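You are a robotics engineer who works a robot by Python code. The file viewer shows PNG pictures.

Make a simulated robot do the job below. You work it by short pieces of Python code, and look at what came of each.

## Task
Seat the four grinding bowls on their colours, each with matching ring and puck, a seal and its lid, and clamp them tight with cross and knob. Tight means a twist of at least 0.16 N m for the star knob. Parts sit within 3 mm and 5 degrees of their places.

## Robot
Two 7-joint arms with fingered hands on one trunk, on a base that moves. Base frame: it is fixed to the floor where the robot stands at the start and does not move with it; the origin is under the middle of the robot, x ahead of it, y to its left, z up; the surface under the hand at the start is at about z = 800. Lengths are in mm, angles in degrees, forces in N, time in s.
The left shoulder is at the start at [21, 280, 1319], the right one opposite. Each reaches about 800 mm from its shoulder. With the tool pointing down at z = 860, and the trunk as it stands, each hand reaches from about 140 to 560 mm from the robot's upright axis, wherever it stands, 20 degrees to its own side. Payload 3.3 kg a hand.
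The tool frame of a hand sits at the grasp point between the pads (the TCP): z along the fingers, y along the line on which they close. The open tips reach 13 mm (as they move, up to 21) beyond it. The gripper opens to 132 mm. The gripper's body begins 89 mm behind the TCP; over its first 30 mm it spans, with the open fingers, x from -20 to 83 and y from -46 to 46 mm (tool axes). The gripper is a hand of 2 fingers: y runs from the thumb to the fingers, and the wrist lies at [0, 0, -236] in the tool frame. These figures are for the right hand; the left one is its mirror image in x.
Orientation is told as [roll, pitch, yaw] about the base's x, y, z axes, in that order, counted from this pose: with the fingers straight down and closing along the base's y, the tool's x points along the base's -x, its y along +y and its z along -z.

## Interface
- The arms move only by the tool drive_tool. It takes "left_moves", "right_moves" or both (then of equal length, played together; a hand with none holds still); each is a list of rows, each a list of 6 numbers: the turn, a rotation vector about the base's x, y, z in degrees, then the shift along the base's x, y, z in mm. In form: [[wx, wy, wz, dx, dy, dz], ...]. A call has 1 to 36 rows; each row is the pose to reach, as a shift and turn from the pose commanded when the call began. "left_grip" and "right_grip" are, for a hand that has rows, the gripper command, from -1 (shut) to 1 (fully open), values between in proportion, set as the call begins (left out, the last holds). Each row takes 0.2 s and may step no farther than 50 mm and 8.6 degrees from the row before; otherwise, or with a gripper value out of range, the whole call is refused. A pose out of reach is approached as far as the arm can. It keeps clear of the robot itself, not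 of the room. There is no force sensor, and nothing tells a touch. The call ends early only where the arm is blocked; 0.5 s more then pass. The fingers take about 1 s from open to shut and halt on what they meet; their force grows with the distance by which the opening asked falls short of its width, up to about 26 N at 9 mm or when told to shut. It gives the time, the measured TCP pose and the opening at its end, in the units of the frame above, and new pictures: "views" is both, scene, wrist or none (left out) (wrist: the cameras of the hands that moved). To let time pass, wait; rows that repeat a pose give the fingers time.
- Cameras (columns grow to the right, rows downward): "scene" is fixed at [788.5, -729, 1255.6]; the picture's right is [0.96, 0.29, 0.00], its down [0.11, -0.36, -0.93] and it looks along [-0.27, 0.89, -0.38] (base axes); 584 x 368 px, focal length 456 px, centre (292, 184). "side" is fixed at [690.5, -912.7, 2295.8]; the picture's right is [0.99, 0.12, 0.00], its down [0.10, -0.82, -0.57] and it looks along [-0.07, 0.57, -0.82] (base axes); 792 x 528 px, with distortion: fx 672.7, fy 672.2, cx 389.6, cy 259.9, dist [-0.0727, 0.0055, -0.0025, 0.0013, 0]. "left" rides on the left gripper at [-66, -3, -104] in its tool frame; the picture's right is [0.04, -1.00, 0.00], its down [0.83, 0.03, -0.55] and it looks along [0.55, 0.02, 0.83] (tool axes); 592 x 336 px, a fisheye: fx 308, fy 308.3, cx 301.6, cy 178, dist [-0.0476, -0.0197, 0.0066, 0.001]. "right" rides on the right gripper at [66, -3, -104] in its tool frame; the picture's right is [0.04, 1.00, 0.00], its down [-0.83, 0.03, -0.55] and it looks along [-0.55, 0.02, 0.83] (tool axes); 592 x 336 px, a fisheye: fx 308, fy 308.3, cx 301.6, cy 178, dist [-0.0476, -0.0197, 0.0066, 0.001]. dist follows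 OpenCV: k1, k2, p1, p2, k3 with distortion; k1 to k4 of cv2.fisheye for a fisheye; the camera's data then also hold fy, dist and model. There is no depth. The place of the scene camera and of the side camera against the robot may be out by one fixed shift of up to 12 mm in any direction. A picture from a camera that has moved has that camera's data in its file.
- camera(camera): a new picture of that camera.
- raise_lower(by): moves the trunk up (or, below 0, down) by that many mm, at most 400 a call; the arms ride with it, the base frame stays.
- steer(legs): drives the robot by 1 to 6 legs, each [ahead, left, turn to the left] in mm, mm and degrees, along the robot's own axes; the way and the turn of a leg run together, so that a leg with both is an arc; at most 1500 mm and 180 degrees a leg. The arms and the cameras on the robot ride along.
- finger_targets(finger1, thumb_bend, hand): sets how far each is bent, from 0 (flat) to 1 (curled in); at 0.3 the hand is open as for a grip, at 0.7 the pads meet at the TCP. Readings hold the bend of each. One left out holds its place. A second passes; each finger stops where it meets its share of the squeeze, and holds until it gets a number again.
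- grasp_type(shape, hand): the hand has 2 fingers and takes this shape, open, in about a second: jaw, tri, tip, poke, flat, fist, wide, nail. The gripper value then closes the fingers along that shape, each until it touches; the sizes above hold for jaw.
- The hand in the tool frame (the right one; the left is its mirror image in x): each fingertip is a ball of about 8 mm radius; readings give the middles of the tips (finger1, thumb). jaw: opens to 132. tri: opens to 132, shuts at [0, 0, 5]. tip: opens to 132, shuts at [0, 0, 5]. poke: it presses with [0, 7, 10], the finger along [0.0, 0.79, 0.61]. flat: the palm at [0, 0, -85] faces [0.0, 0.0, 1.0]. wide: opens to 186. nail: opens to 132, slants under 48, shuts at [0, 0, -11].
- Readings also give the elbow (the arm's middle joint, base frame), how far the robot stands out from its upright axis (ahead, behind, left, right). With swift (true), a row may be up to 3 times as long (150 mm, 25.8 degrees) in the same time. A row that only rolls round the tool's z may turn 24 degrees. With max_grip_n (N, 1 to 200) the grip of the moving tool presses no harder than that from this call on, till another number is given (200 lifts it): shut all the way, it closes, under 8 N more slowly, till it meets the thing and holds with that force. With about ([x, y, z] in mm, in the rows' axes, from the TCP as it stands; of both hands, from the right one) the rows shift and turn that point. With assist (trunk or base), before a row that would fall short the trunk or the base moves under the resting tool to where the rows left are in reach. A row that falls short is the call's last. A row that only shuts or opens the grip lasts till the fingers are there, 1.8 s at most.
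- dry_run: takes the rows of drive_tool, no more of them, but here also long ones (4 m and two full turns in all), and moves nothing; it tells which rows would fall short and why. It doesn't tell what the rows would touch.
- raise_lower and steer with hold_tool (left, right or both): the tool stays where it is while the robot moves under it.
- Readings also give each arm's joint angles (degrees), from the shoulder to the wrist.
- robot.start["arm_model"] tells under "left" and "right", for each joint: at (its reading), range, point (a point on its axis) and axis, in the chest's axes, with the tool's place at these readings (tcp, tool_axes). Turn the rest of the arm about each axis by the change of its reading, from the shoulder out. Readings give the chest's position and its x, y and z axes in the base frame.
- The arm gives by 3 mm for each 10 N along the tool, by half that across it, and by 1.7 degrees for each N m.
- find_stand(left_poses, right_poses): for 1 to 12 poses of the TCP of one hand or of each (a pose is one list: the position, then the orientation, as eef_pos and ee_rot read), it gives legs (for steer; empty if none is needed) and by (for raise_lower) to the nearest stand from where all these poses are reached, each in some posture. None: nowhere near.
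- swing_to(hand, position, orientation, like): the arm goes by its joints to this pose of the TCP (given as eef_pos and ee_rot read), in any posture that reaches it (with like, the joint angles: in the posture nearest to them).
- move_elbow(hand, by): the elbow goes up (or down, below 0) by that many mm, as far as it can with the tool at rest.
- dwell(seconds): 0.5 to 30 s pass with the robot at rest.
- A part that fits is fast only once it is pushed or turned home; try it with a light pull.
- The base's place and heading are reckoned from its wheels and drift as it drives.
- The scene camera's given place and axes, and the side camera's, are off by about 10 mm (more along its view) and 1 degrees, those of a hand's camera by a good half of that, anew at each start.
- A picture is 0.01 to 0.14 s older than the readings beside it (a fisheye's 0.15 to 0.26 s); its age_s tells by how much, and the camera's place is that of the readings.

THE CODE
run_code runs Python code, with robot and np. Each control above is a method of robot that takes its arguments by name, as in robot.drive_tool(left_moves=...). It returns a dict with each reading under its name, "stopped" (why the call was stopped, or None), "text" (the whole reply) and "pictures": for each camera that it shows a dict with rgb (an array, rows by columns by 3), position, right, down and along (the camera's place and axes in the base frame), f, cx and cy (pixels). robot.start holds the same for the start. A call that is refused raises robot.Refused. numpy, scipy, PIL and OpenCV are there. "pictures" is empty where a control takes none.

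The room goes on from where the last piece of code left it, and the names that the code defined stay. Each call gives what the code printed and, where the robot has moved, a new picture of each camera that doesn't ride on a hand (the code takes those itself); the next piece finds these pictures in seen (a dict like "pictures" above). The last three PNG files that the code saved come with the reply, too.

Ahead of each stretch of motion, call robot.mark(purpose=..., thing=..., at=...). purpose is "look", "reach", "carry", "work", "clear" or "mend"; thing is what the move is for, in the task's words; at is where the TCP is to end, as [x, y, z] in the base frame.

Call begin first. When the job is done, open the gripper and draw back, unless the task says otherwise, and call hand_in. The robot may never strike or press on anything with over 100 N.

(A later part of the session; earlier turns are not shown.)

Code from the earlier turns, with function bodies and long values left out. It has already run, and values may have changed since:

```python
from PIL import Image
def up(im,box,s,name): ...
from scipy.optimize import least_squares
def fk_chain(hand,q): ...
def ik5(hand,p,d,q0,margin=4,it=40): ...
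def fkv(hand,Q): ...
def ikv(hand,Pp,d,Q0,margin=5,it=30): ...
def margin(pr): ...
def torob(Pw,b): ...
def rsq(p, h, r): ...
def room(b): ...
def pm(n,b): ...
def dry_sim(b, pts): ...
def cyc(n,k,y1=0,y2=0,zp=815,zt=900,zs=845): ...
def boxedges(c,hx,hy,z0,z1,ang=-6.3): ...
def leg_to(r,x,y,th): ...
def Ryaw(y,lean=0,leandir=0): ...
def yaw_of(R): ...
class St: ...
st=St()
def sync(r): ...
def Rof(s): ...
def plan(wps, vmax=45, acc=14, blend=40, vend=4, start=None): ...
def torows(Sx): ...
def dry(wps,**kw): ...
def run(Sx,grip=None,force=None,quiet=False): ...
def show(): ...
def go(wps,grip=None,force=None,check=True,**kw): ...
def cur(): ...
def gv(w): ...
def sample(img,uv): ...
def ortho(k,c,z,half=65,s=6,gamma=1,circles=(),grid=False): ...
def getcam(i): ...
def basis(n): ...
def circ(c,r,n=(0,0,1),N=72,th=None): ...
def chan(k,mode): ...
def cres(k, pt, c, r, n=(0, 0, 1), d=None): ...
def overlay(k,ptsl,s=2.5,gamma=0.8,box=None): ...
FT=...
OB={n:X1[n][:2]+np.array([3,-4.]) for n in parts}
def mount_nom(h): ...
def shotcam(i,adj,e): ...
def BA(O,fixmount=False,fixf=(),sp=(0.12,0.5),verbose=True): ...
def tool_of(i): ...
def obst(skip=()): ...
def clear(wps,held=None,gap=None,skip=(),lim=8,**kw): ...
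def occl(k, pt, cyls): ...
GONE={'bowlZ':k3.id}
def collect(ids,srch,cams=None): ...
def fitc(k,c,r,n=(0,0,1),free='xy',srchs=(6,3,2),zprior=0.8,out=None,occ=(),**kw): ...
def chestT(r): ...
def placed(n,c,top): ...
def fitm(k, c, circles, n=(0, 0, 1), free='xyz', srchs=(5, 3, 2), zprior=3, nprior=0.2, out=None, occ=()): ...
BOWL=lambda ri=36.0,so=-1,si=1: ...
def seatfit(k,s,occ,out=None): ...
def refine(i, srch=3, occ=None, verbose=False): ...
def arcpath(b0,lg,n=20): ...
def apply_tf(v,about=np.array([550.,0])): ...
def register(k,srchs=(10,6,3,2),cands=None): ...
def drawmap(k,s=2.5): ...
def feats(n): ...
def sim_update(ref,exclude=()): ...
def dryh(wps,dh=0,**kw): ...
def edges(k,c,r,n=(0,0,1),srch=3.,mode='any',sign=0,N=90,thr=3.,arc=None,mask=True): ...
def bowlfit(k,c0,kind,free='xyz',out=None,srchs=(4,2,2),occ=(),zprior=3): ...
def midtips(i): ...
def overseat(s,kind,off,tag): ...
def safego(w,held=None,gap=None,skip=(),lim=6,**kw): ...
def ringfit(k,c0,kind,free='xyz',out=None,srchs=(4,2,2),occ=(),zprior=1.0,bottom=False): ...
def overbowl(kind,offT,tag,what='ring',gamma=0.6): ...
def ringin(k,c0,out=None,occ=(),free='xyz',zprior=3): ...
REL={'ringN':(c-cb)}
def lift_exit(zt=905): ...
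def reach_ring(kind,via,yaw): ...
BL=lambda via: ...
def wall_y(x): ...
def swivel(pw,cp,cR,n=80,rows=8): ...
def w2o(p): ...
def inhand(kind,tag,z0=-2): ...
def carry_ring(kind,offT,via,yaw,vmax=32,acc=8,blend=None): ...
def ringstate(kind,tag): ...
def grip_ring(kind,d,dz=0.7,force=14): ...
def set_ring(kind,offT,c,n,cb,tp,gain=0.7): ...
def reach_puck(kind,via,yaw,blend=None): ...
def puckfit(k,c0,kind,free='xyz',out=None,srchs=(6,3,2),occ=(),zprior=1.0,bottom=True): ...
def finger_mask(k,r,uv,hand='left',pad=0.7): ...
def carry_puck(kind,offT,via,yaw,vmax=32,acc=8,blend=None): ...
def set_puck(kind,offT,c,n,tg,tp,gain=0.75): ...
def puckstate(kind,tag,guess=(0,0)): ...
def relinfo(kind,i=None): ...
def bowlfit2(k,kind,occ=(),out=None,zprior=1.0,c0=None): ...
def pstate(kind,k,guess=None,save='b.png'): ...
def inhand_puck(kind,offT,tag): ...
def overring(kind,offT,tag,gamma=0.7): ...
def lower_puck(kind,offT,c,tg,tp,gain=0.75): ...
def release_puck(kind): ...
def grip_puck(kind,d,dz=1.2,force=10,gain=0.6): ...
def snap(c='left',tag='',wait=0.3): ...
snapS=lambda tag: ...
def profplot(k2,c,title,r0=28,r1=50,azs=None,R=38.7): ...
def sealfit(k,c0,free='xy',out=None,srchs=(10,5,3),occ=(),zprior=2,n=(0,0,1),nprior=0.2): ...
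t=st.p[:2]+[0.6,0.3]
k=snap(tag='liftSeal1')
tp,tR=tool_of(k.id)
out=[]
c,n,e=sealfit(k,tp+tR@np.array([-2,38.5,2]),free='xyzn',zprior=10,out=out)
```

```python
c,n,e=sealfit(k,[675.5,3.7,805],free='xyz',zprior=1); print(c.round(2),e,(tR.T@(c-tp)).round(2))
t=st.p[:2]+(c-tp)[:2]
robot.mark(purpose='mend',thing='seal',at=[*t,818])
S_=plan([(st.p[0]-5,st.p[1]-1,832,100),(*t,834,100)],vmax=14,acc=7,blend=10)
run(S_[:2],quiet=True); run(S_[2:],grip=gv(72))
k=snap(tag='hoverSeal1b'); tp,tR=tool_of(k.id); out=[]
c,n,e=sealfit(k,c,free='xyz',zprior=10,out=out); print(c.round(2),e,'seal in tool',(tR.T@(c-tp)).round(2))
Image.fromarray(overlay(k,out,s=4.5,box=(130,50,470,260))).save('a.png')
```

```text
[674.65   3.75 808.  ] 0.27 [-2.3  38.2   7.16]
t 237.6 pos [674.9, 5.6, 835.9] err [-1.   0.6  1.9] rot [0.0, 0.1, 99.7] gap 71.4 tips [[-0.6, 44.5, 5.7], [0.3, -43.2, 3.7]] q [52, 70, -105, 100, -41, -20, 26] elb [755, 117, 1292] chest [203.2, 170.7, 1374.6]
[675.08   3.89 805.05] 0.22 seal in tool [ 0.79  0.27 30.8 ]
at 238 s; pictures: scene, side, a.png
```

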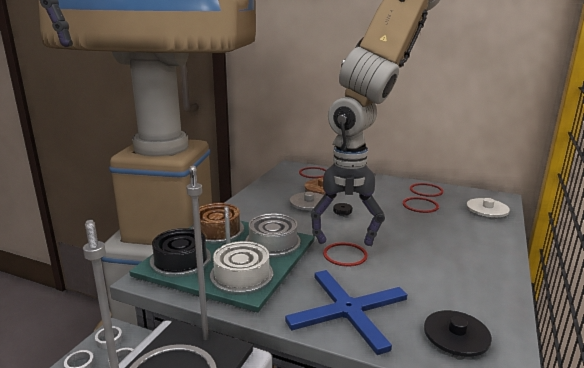

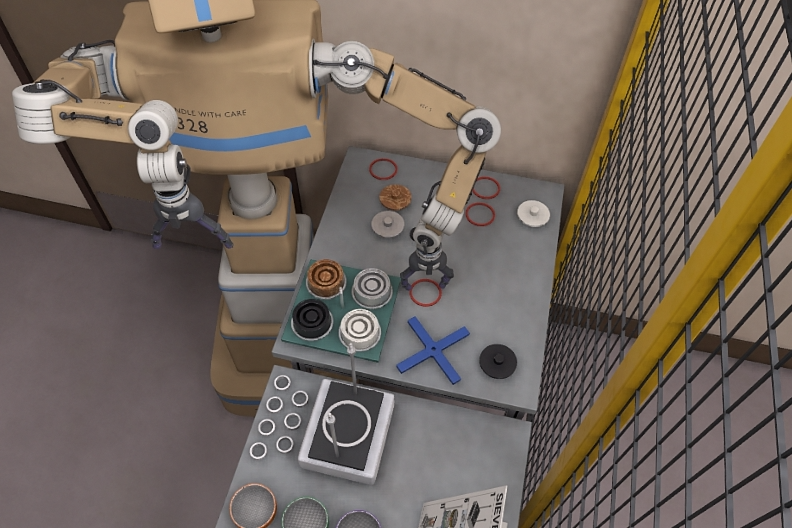

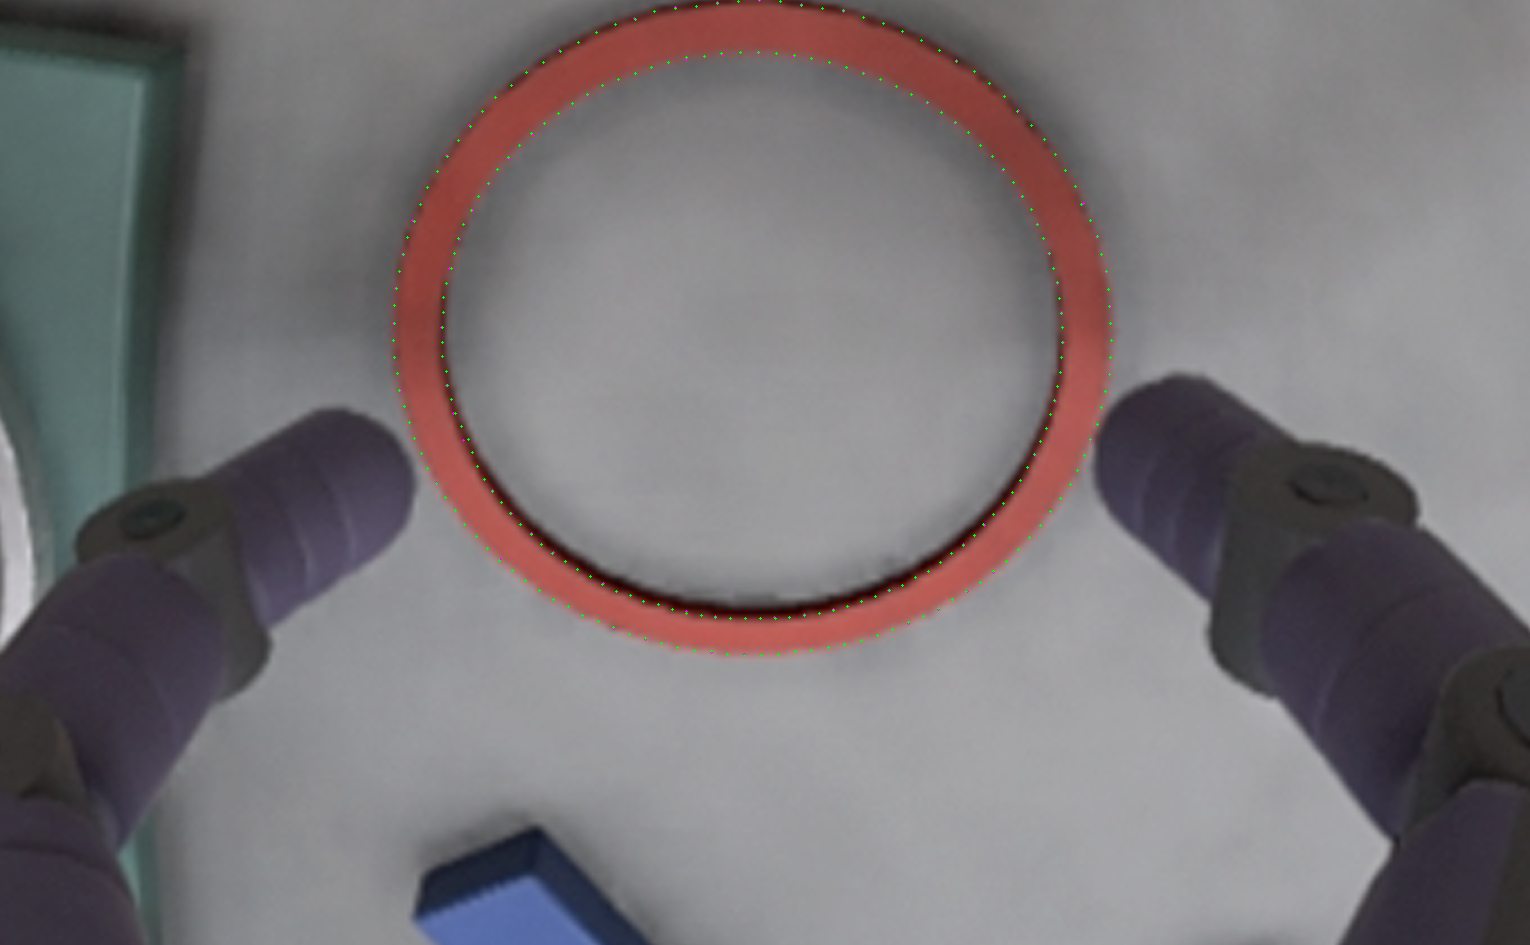

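```python
t=st.p[:2]+0.5*(c-tp)[:2]
go([(*t,820,100),(*t,812.3,100)],vmax=8,acc=4,vend=2,grip=gv(91))
k=snap(tag='atSeal1b'); tp,tR=tool_of(k.id); out=[]
c,n,e=sealfit(k,c,free='xyz',zprior=10,out=out); print(c.round(2),e,'seal in tool',(tR.T@(c-tp)).round(2))
Image.fromarray(overlay(k,out,s=4.5,box=(130,50,470,260))).save('a.png')
```

```text
t 238.7 pos [678.3, 4.7, 814.0] err [2.4 0.2 1.7] rot [0.1, 0.0, 99.7] gap 87.3 tips [[0.1, 52.9, 5.8], [0.4, -53.5, 5.5]] q [49, 67, -105, 94, -37, -18, 24] elb [747, 111, 1278] chest [203.2, 170.8, 1374.7]
[677.02   3.43 803.12] 0.3 seal in tool [ 0.24 -0.07 11.13]
at 239 s; pictures: scene, side, a.png
```

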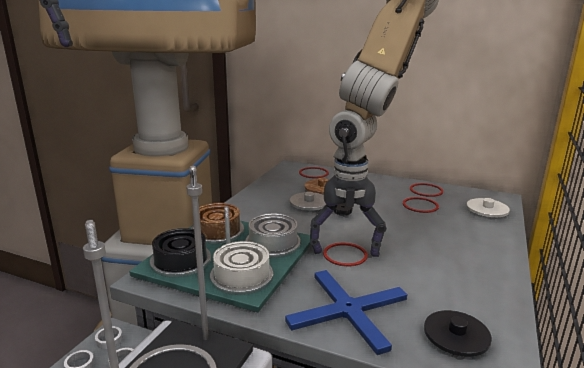

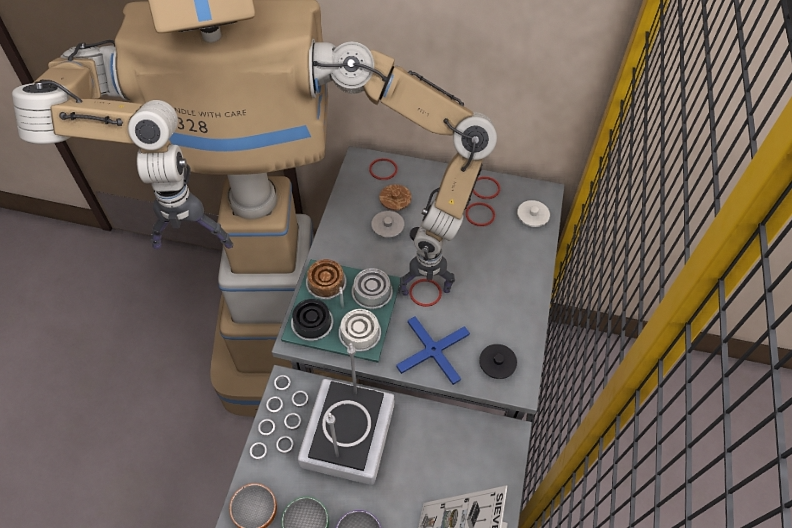

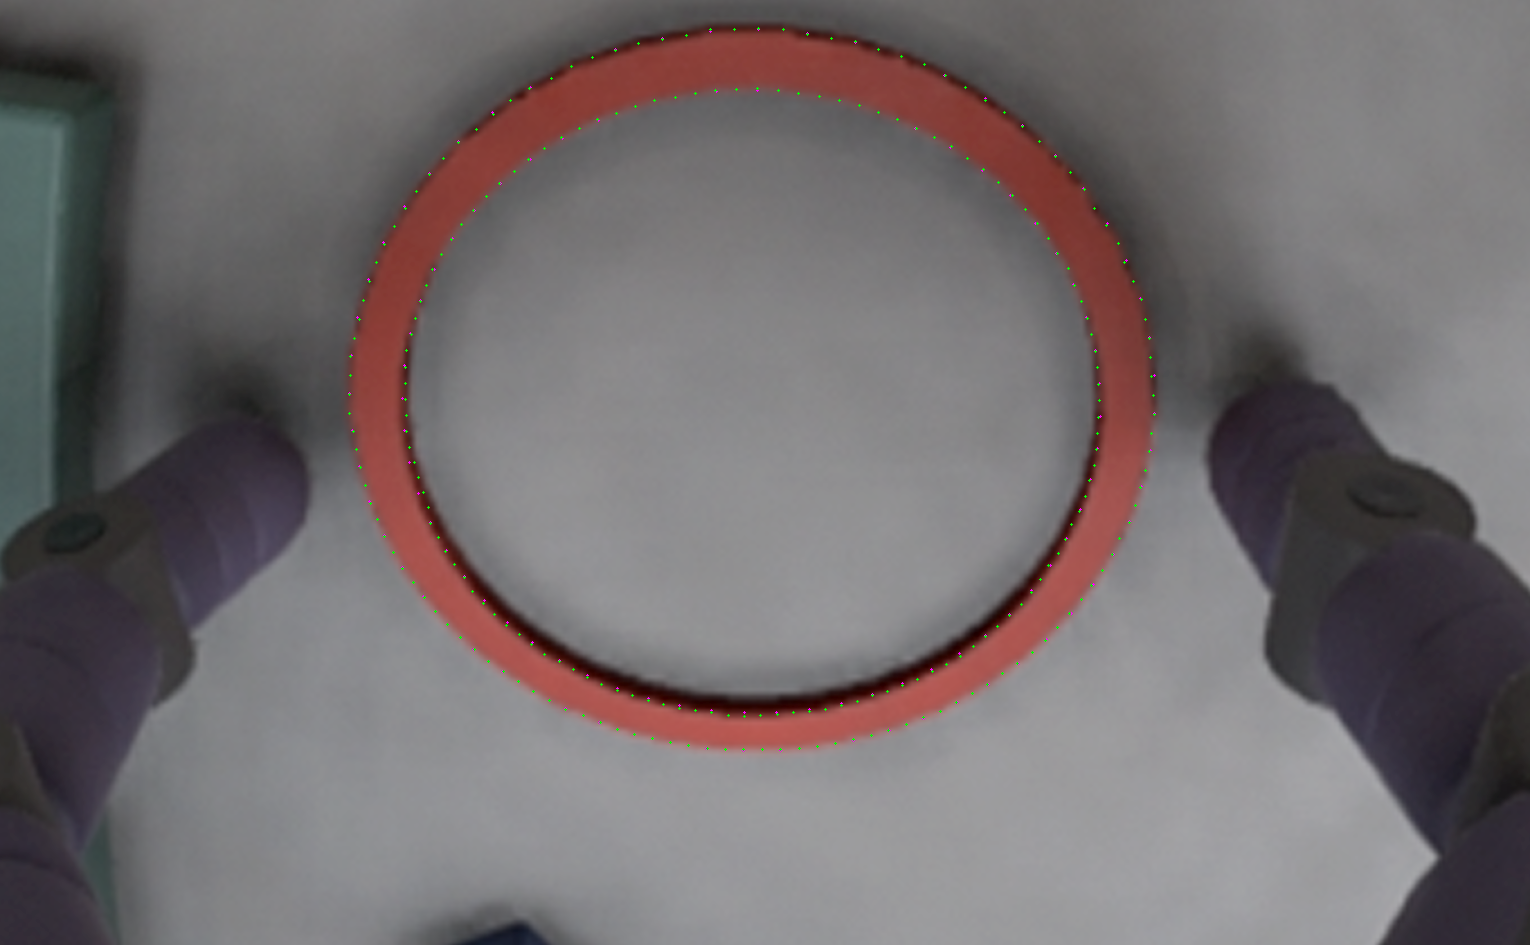

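```python
run([cur()],grip=-1,force=6)
k=snap(tag='gripSeal1b',wait=0.4); tp,tR=tool_of(k.id); out=[]
c,n,e=sealfit(k,c,free='xyzn',zprior=10,out=out); print(c.round(2),n.round(3),e,'seal in tool',(tR.T@(c-tp)).round(2))
Image.fromarray(overlay(k,out,s=4.5,box=(130,50,470,260))).save('a.png')
if st.r['left_finger_gap']>65:
    robot.mark(purpose='carry',thing='seal',at=[*st.p[:2],826])
    run([cur()+[0,0,z_,0,0,0] for z_ in (2,5,9,13)])
    k=snap(tag='liftSeal1b'); tp,tR=tool_of(k.id); out=[]
    c,n,e=sealfit(k,tp+tR@np.array([0,0,14]),free='xyzn',zprior=10,out=out); print(c.round(2),n.round(3),e,'seal in tool',(tR.T@(c-tp)).round(2))
    Image.fromarray(overlay(k,out,s=4.5,box=(130,50,470,260))).save('b.png')
```

```text
t 240.0 pos [676.9, 2.9, 816.1] err [ 1.  -1.6  3.8] rot [0.2, 0.1, 99.7] gap 71.3 tips [[-0.3, 40.9, 4.5], [-0.8, -43.4, 4.6]] q [50, 67, -105, 94, -37, -18, 24] elb [748, 114, 1280] chest [202.8, 170.4, 1373.8]
[674.76   5.77 806.68] [0.004 0.006 1.   ] 0.3 seal in tool [-0.58  0.67  9.39]
t 241.3 pos [677.7, 2.8, 827.3] err [ 1.8 -1.7  2. ] rot [-0.1, 0.0, 99.7] gap 69.6 tips [[-0.3, 37.2, 1.8], [-0.6, -41.3, 5.4]] q [51, 69, -104, 97, -39, -19, 25] elb [751, 116, 1288] chest [204.9, 172.0, 1374.5]
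[681.51   6.21 815.69] [ 0.03  -0.007  1.   ] 0.35 seal in tool [-1.07 -4.56 10.8 ]
at 241 s; pictures: scene, side, a.png, b.png
```

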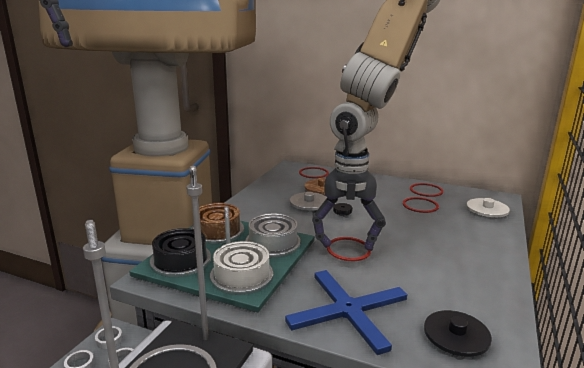

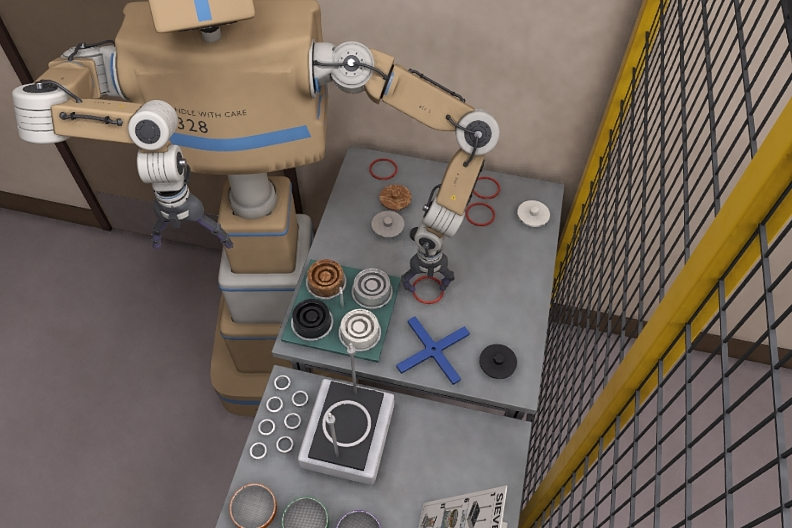

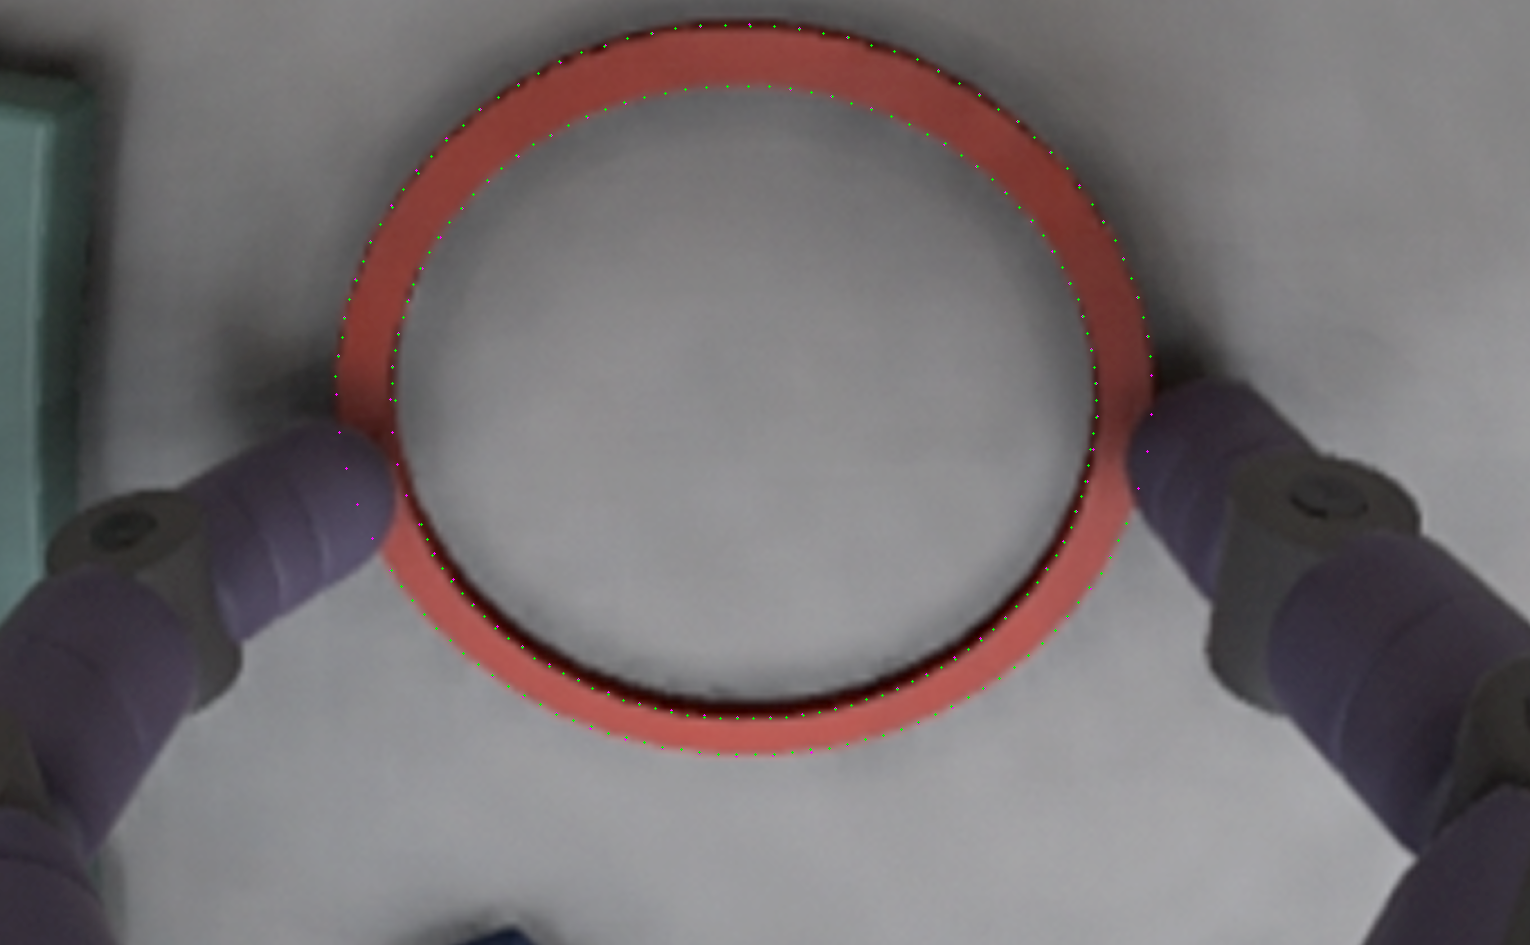

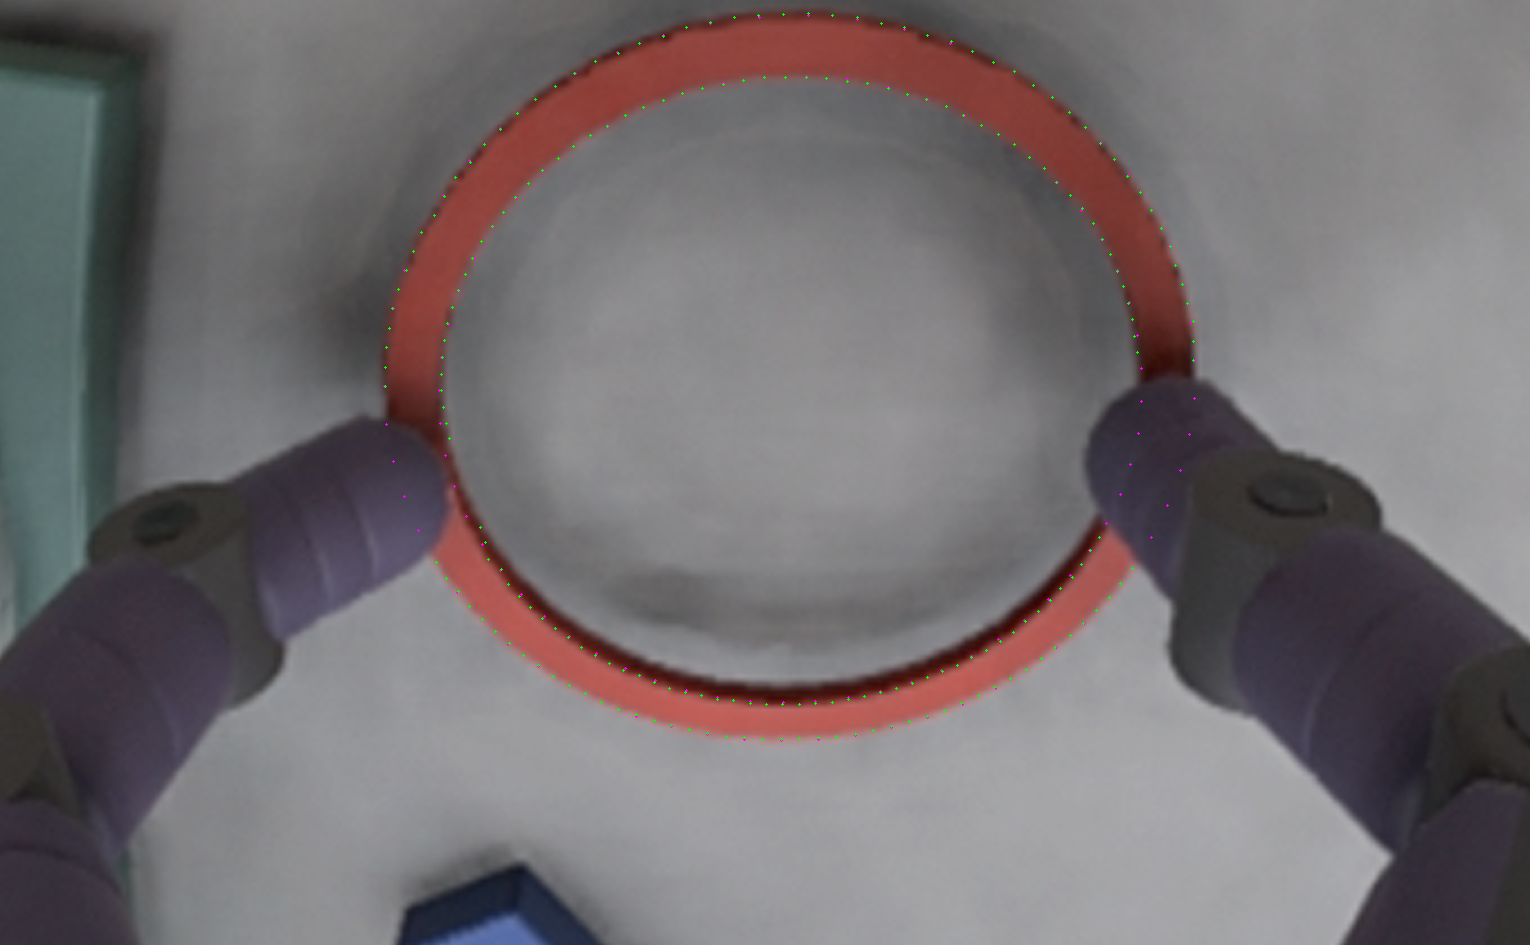

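```python
def sealhand(o0,tag,save='a.png',wait=0.3,n0=(0,0,1)):
    k=snap(tag=tag,wait=wait); tp,tR=tool_of(k.id); out=[]
    c,n,e=sealfit(k,tp+tR@np.array(o0),free='xyzn',zprior=10,out=out,srchs=(6,3),n=n0); o=tR.T@(c-tp); print('seal in tool',o.round(2),'n',n.round(3),e)
    if save: Image.fromarray(overlay(k,out,s=4.5,box=(130,50,470,260))).save(save)
    return k,c,n,o,out
k,c,n,oS,_=sealhand([-1,-4.5,10.8],'liftSeal1c',wait=0.8); r=robot.camera(camera='scene'); print({a:r.get(a) for a in ('time','left_finger_gap','left_fingertips')})
up(r['pictures']['scene']['rgb'],(290,190,410,280),10,'b.png')
```

```text
seal in tool [-1.08 -4.56 10.8 ] n [ 0.03  -0.006  1.   ] 0.35
{'time': None, 'left_finger_gap': None, 'left_fingertips': None}
at 241 s; pictures: a.png, b.png
```

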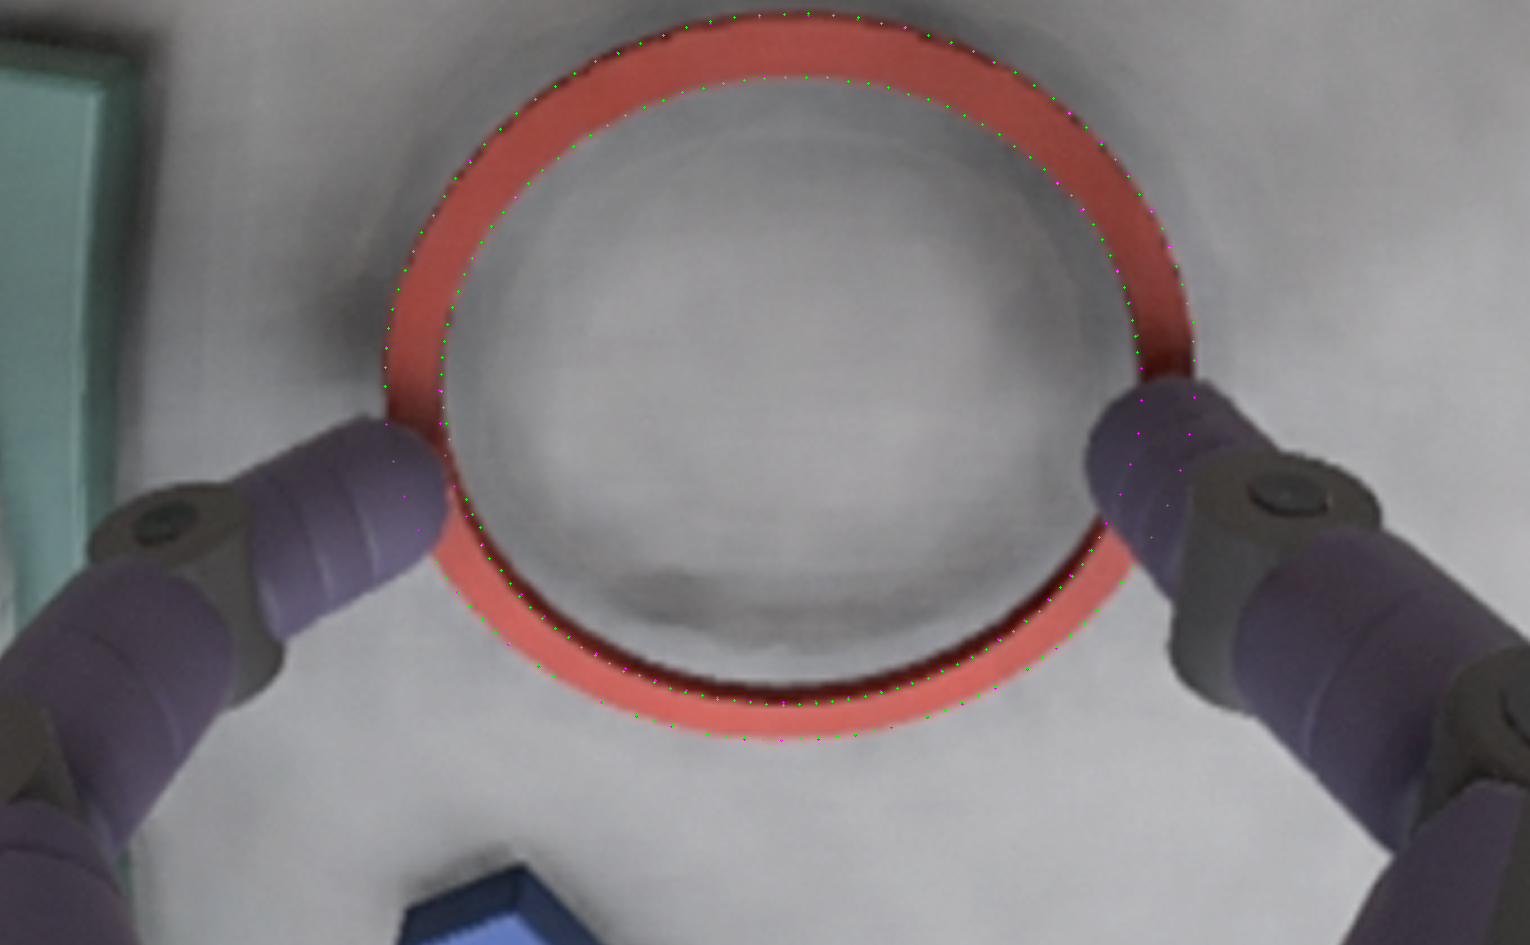

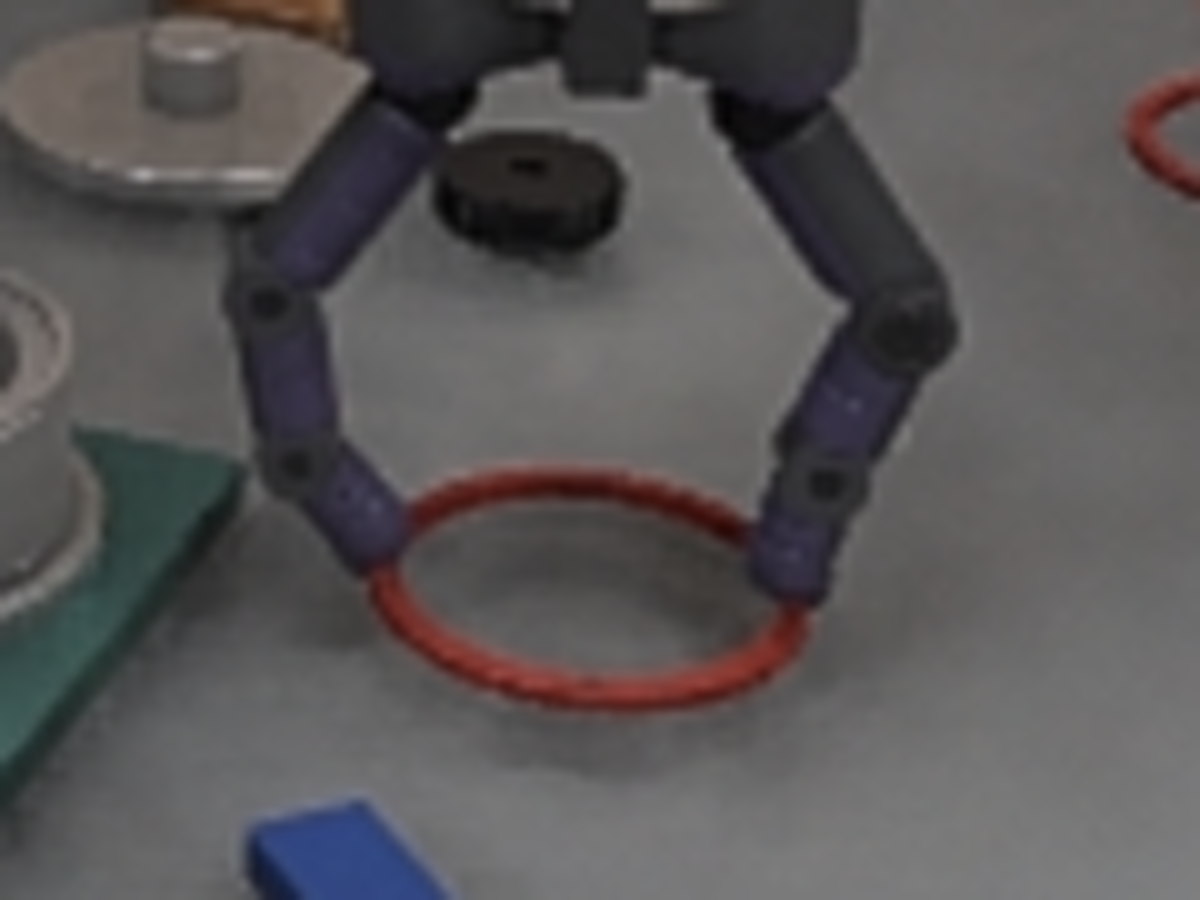

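```python
GONE['seal1']=k.id; del OB['seal1']
def red_occ(k,pts):
    f=sample(k.rgb,pts[None])[0].astype(float); return (f[:,0]-f[:,1]>35)
def bowlfit3(k,kind,cs,ns,out=None,c0=None):
    # bowl under a held seal: ring and puck edges plus the lip's outer edge, leaving out what the seal covers
    c0=np.r_[OB['bowl'+kind+'_p'],858.3] if c0 is None else c0
    so={'N':1,'Z':-1,'S':-1,'A':0}[kind]; best=None
    ro=np.r_[REL['ring'+kind][:2],-3.9]
    def hidden(pt):
        d=k.ray(pt); bad=np.zeros(len(pt),bool)
        for dz in (0,-3.2):
            s=((cs+dz*ns-k.t)@ns)/(d@ns); r=np.linalg.norm(k.t+s[:,None]*d-(cs+dz*ns),axis=1); bad|=(r>34.8)&(r<43.0)
        return bad
    C=[(45.8,np.zeros(3),dict(sign=so,arc=('far',0.0),thr=2)),(42.4,np.array([0,0,-1.]),dict(mode='dark',thr=1.5)),(28.3,ro,dict(sign=-1,thr=2)),(21.4,ro,dict(sign=1,arc=('far',-0.02),thr=2)),(FT['seatO'][0],np.r_[-SEATOFF[kind],FT['seatO'][1]-858.3],dict(sign=-1,arc=('near',0.15),thr=2))]
    up_=np.array([0,0,1.])
    for dx,dy in [(0,0),(0,-2.5),(0,2.5),(-2.5,0),(2.5,0)]:
        c=c0+[dx,dy,0]
        for s in (3,2,1.5):
            P=[edges(k,c+o,r,srch=s,**kw) for r,o,kw in C]; P=[p[~hidden(p)] if len(p) else p for p in P]; D=[k.ray(p) if len(p) else None for p in P]
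            rr=lambda x: np.concatenate([cres(k,p,x+o,r,up_,d=d) for (r,o,kw),p,d in zip(C,P,D) if len(p)])
            c=least_squares(lambda x: np.r_[rr(x)/0.3,(x[2]-c0[2])/1.5],c,loss='cauchy').x
        sc=np.sum(np.exp(-(rr(c)/0.5)**2))
        if best is None or sc>best[0]: best=(sc,c,P,np.median(np.abs(rr(c)))*1.48)
    if out is not None:
        for (r,o,kw),p in zip(C,best[2]): out.append((k.proj(circ(best[1]+o,r,up_,N=60)),(0,255,255))); out.append((p,(255,255,0)))
    return best[1],round(best[0]),round(best[3],2)
SEATOFF={'A':np.array([0.2,0.5]),'N':np.array([0.1,0.85]),'S':np.array([0.0,1.5]),'Z':np.array([0.38,0.4])}
def overbowl(kind,o0,tag,gamma=0.8):
    k,c,n,o,out=sealhand(o0,tag,save=None); tp,tR=tool_of(k.id)
    cb,sc,eb=bowlfit3(k,kind,c,n,out=out)
    print('bowl',cb.round(1),sc,eb,'bowl-seal',(cb-c).round(2),'tp-bowl',(tp-cb).round(1))
    Image.fromarray(overlay(k,out,s=4.5,gamma=gamma,box=(130,20,470,260))).save('a.png'); return k,c,n,o,cb
def carry_seal(kind,oS,n,via,yaw=100,blend=None,vmax=28,acc=6):
    tl=np.clip(np.degrees([n[1]-0.004,-(n[0]-0.004)]),-4,4)
    nT=Rof(cur()).T@n; nn=Ryaw(yaw)@nT; tl=np.clip(np.degrees([nn[1]-0.004,-(nn[0]-0.004)]),-5,5)
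    R=Rof(np.r_[0,0,0,yaw,tl]); t=np.r_[OB['bowl'+kind+'_p'],858.3+3.1+6]-R@oS
    robot.mark(purpose='carry',thing='seal',at=[*t[:2],t[2]-5])
    w=via+[(*t[:2],t[2]+10,yaw,*tl),(*t,yaw,*tl)]
    safego(w,held=(43,15.5),skip=['bowl'+kind+'_p'],vmax=vmax,acc=acc,blend=blend or [30]*len(via)+[12])
    return overbowl(kind,oS,'sealOver'+kind)
k,c,n,oS,cb=carry_seal('S',oS,n,[(672,4,888,100)],vmax=22,acc=5)
```

```text
t 244.7 pos [534.6, -17.4, 880.4] err [ 0.9 -0.1  2.3] rot [-1.6, 0.9, 99.8] gap 69.6 tips [[-0.3, 37.2, 1.8], [-0.6, -41.3, 5.4]] q [58, 51, -101, 118, -66, -36, 65] elb [709, 38, 1263] chest [203.7, 171.3, 1376.1]
seal in tool [-1.05 -4.56 10.84] n [ 0.014 -0.031  0.999] 0.38
bowl [538.4 -16.  858.2] 146 0.23 bowl-seal [ -0.81   1.01 -11.07] tp-bowl [-3.8 -2.7 21.8]
at 245 s; pictures: scene, side, a.png
```

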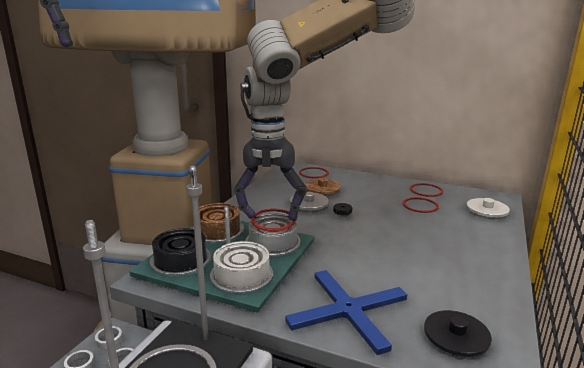

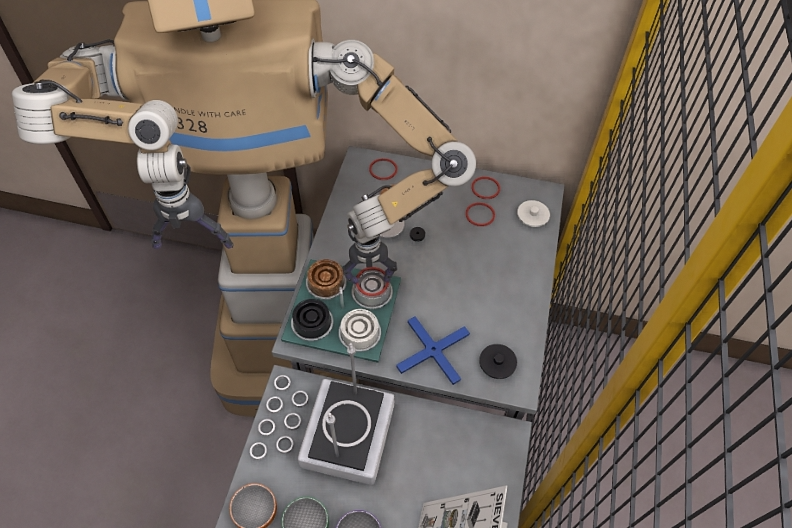

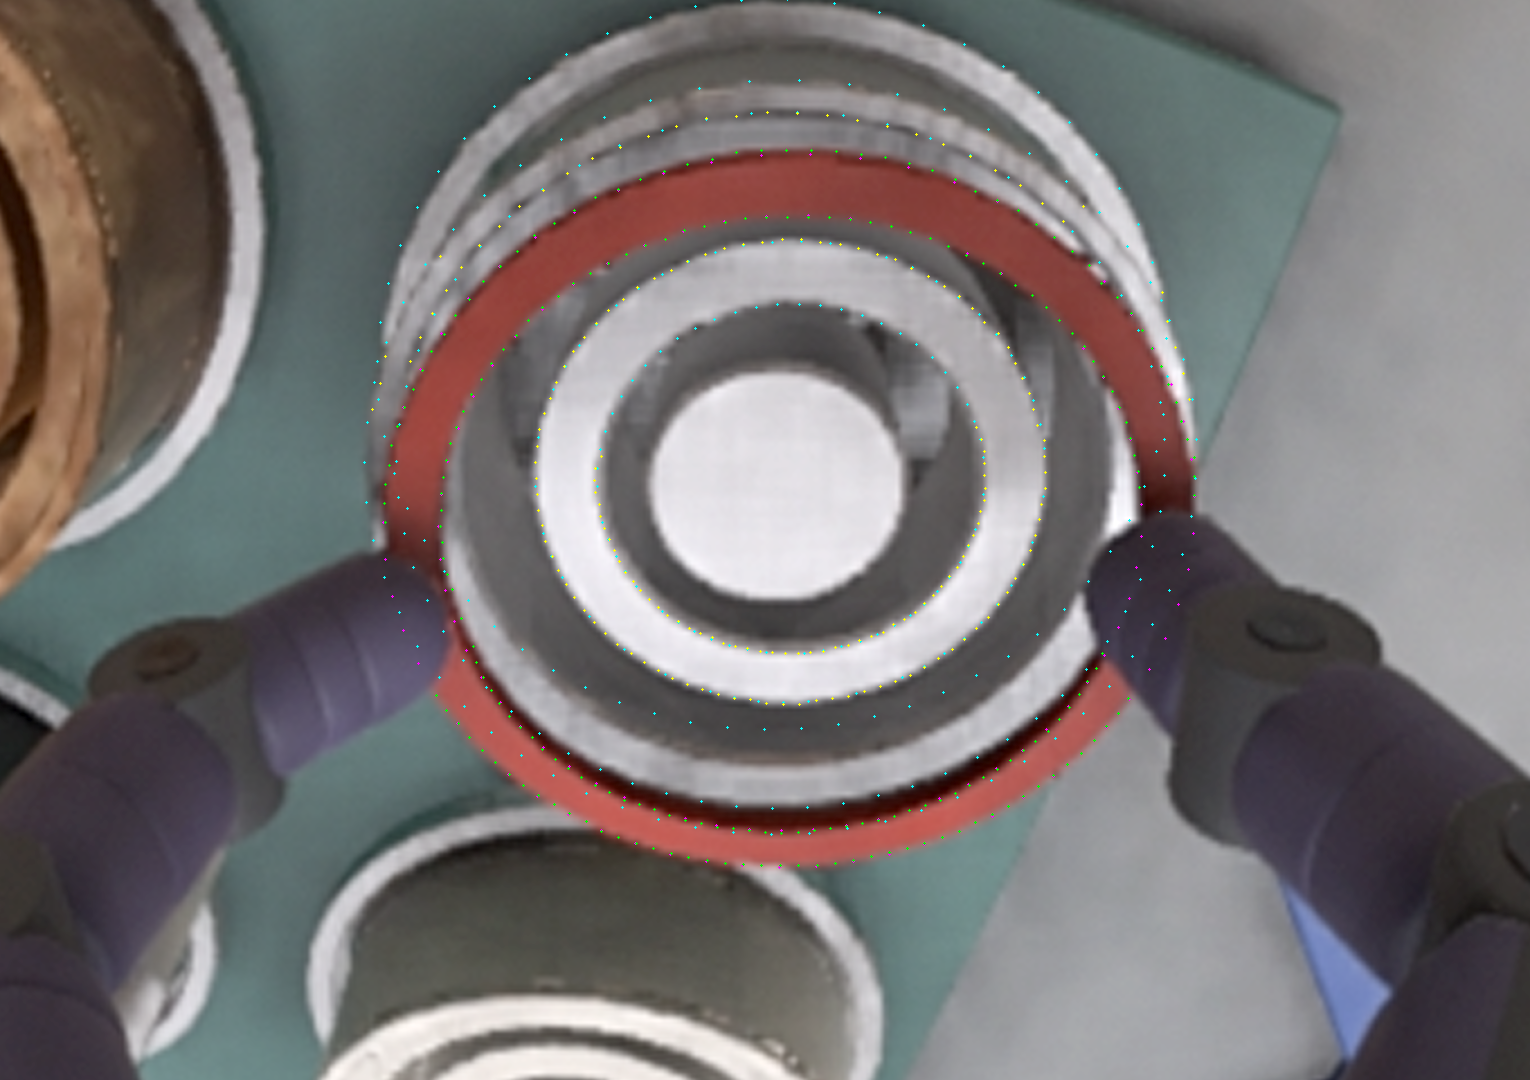

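```python
d=cb-c
run([cur()+[*(0.6*d[:2]),-3.5,0,0,0],cur()+[*(0.6*d[:2]),-6.0,0,0,0],cur()+[*(0.6*d[:2]),-7.0,0,0,0]])
k,c,n,oS,cb=overbowl('S',oS,'sealInS')
```

```text
t 245.4 pos [535.2, -16.7, 872.5] err [2.  0.  1.4] rot [-1.6, 0.8, 99.8] gap 69.6 tips [[-0.3, 37.2, 1.8], [-0.6, -41.3, 5.4]] q [57, 51, -101, 116, -65, -36, 64] elb [705, 40, 1262] chest [203.6, 171.2, 1376.1]
seal in tool [-1.05 -4.57 10.89] n [ 0.013 -0.033  0.999] 0.39
bowl [538.3 -15.6 857.9] 140 0.22 bowl-seal [-0.66  0.34 -6.13] tp-bowl [-4.  -2.  16.9]
at 245 s; pictures: scene, side, a.png
```

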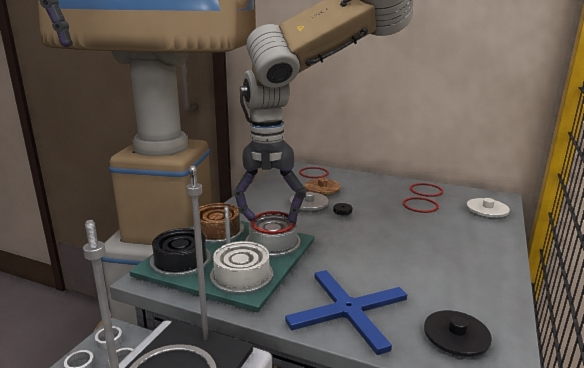

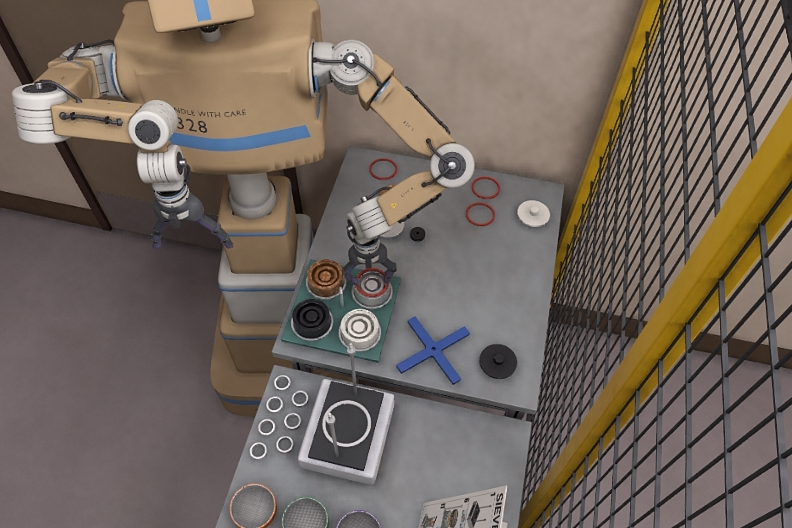

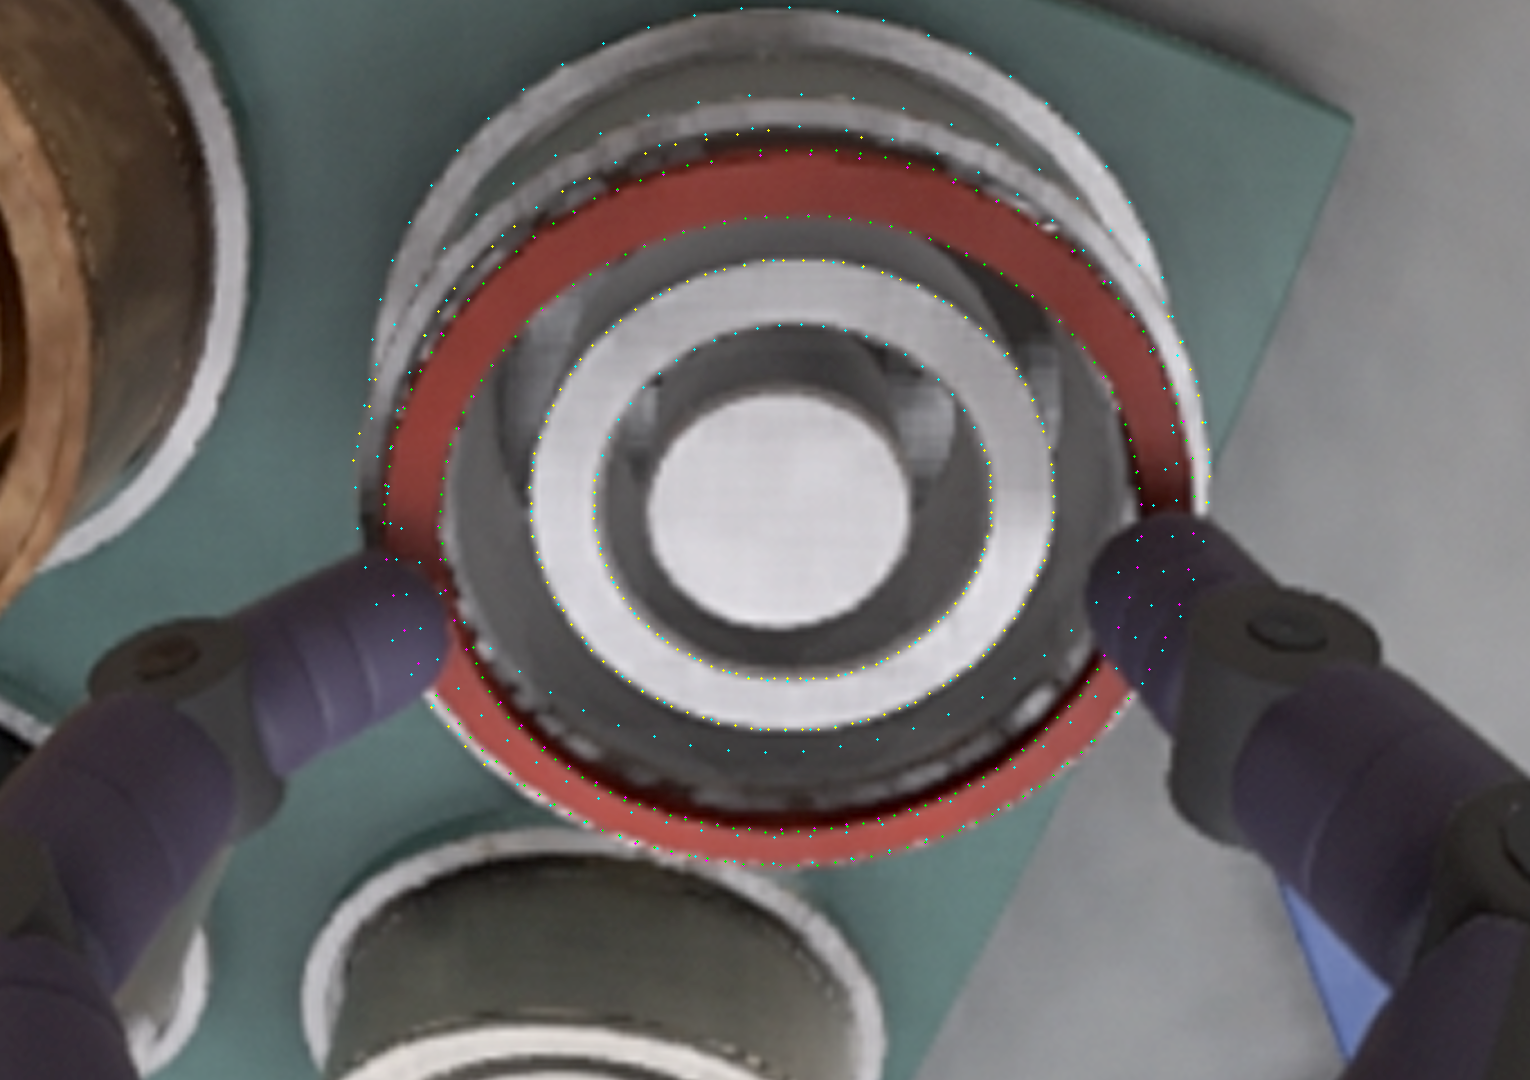

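```python
d=cb-c
run([cur()+[*(0.9*d[:2]),-0.8,0,0,0],cur()+[*(0.9*d[:2]),-2.2,0,0,0]])
k,c,n,oS,cb=overbowl('S',oS,'sealInS')
```

```text
t 246.2 pos [532.6, -16.8, 872.5] err [-0.  -0.4  3.6] rot [-1.6, 0.9, 99.8] gap 69.6 tips [[-0.3, 37.2, 1.8], [-0.6, -41.3, 5.4]] q [56, 50, -101, 116, -64, -37, 64] elb [707, 40, 1259] chest [203.6, 171.2, 1376.1]
seal in tool [-1.11 -4.58 10.69] n [ 0.014 -0.034  0.999] 0.33
bowl [537.2 -15.3 857.9] 136 0.23 bowl-seal [-0.19 -0.09 -3.02] tp-bowl [-4.4 -1.7 13.6]
at 246 s; pictures: scene, side, a.png
```

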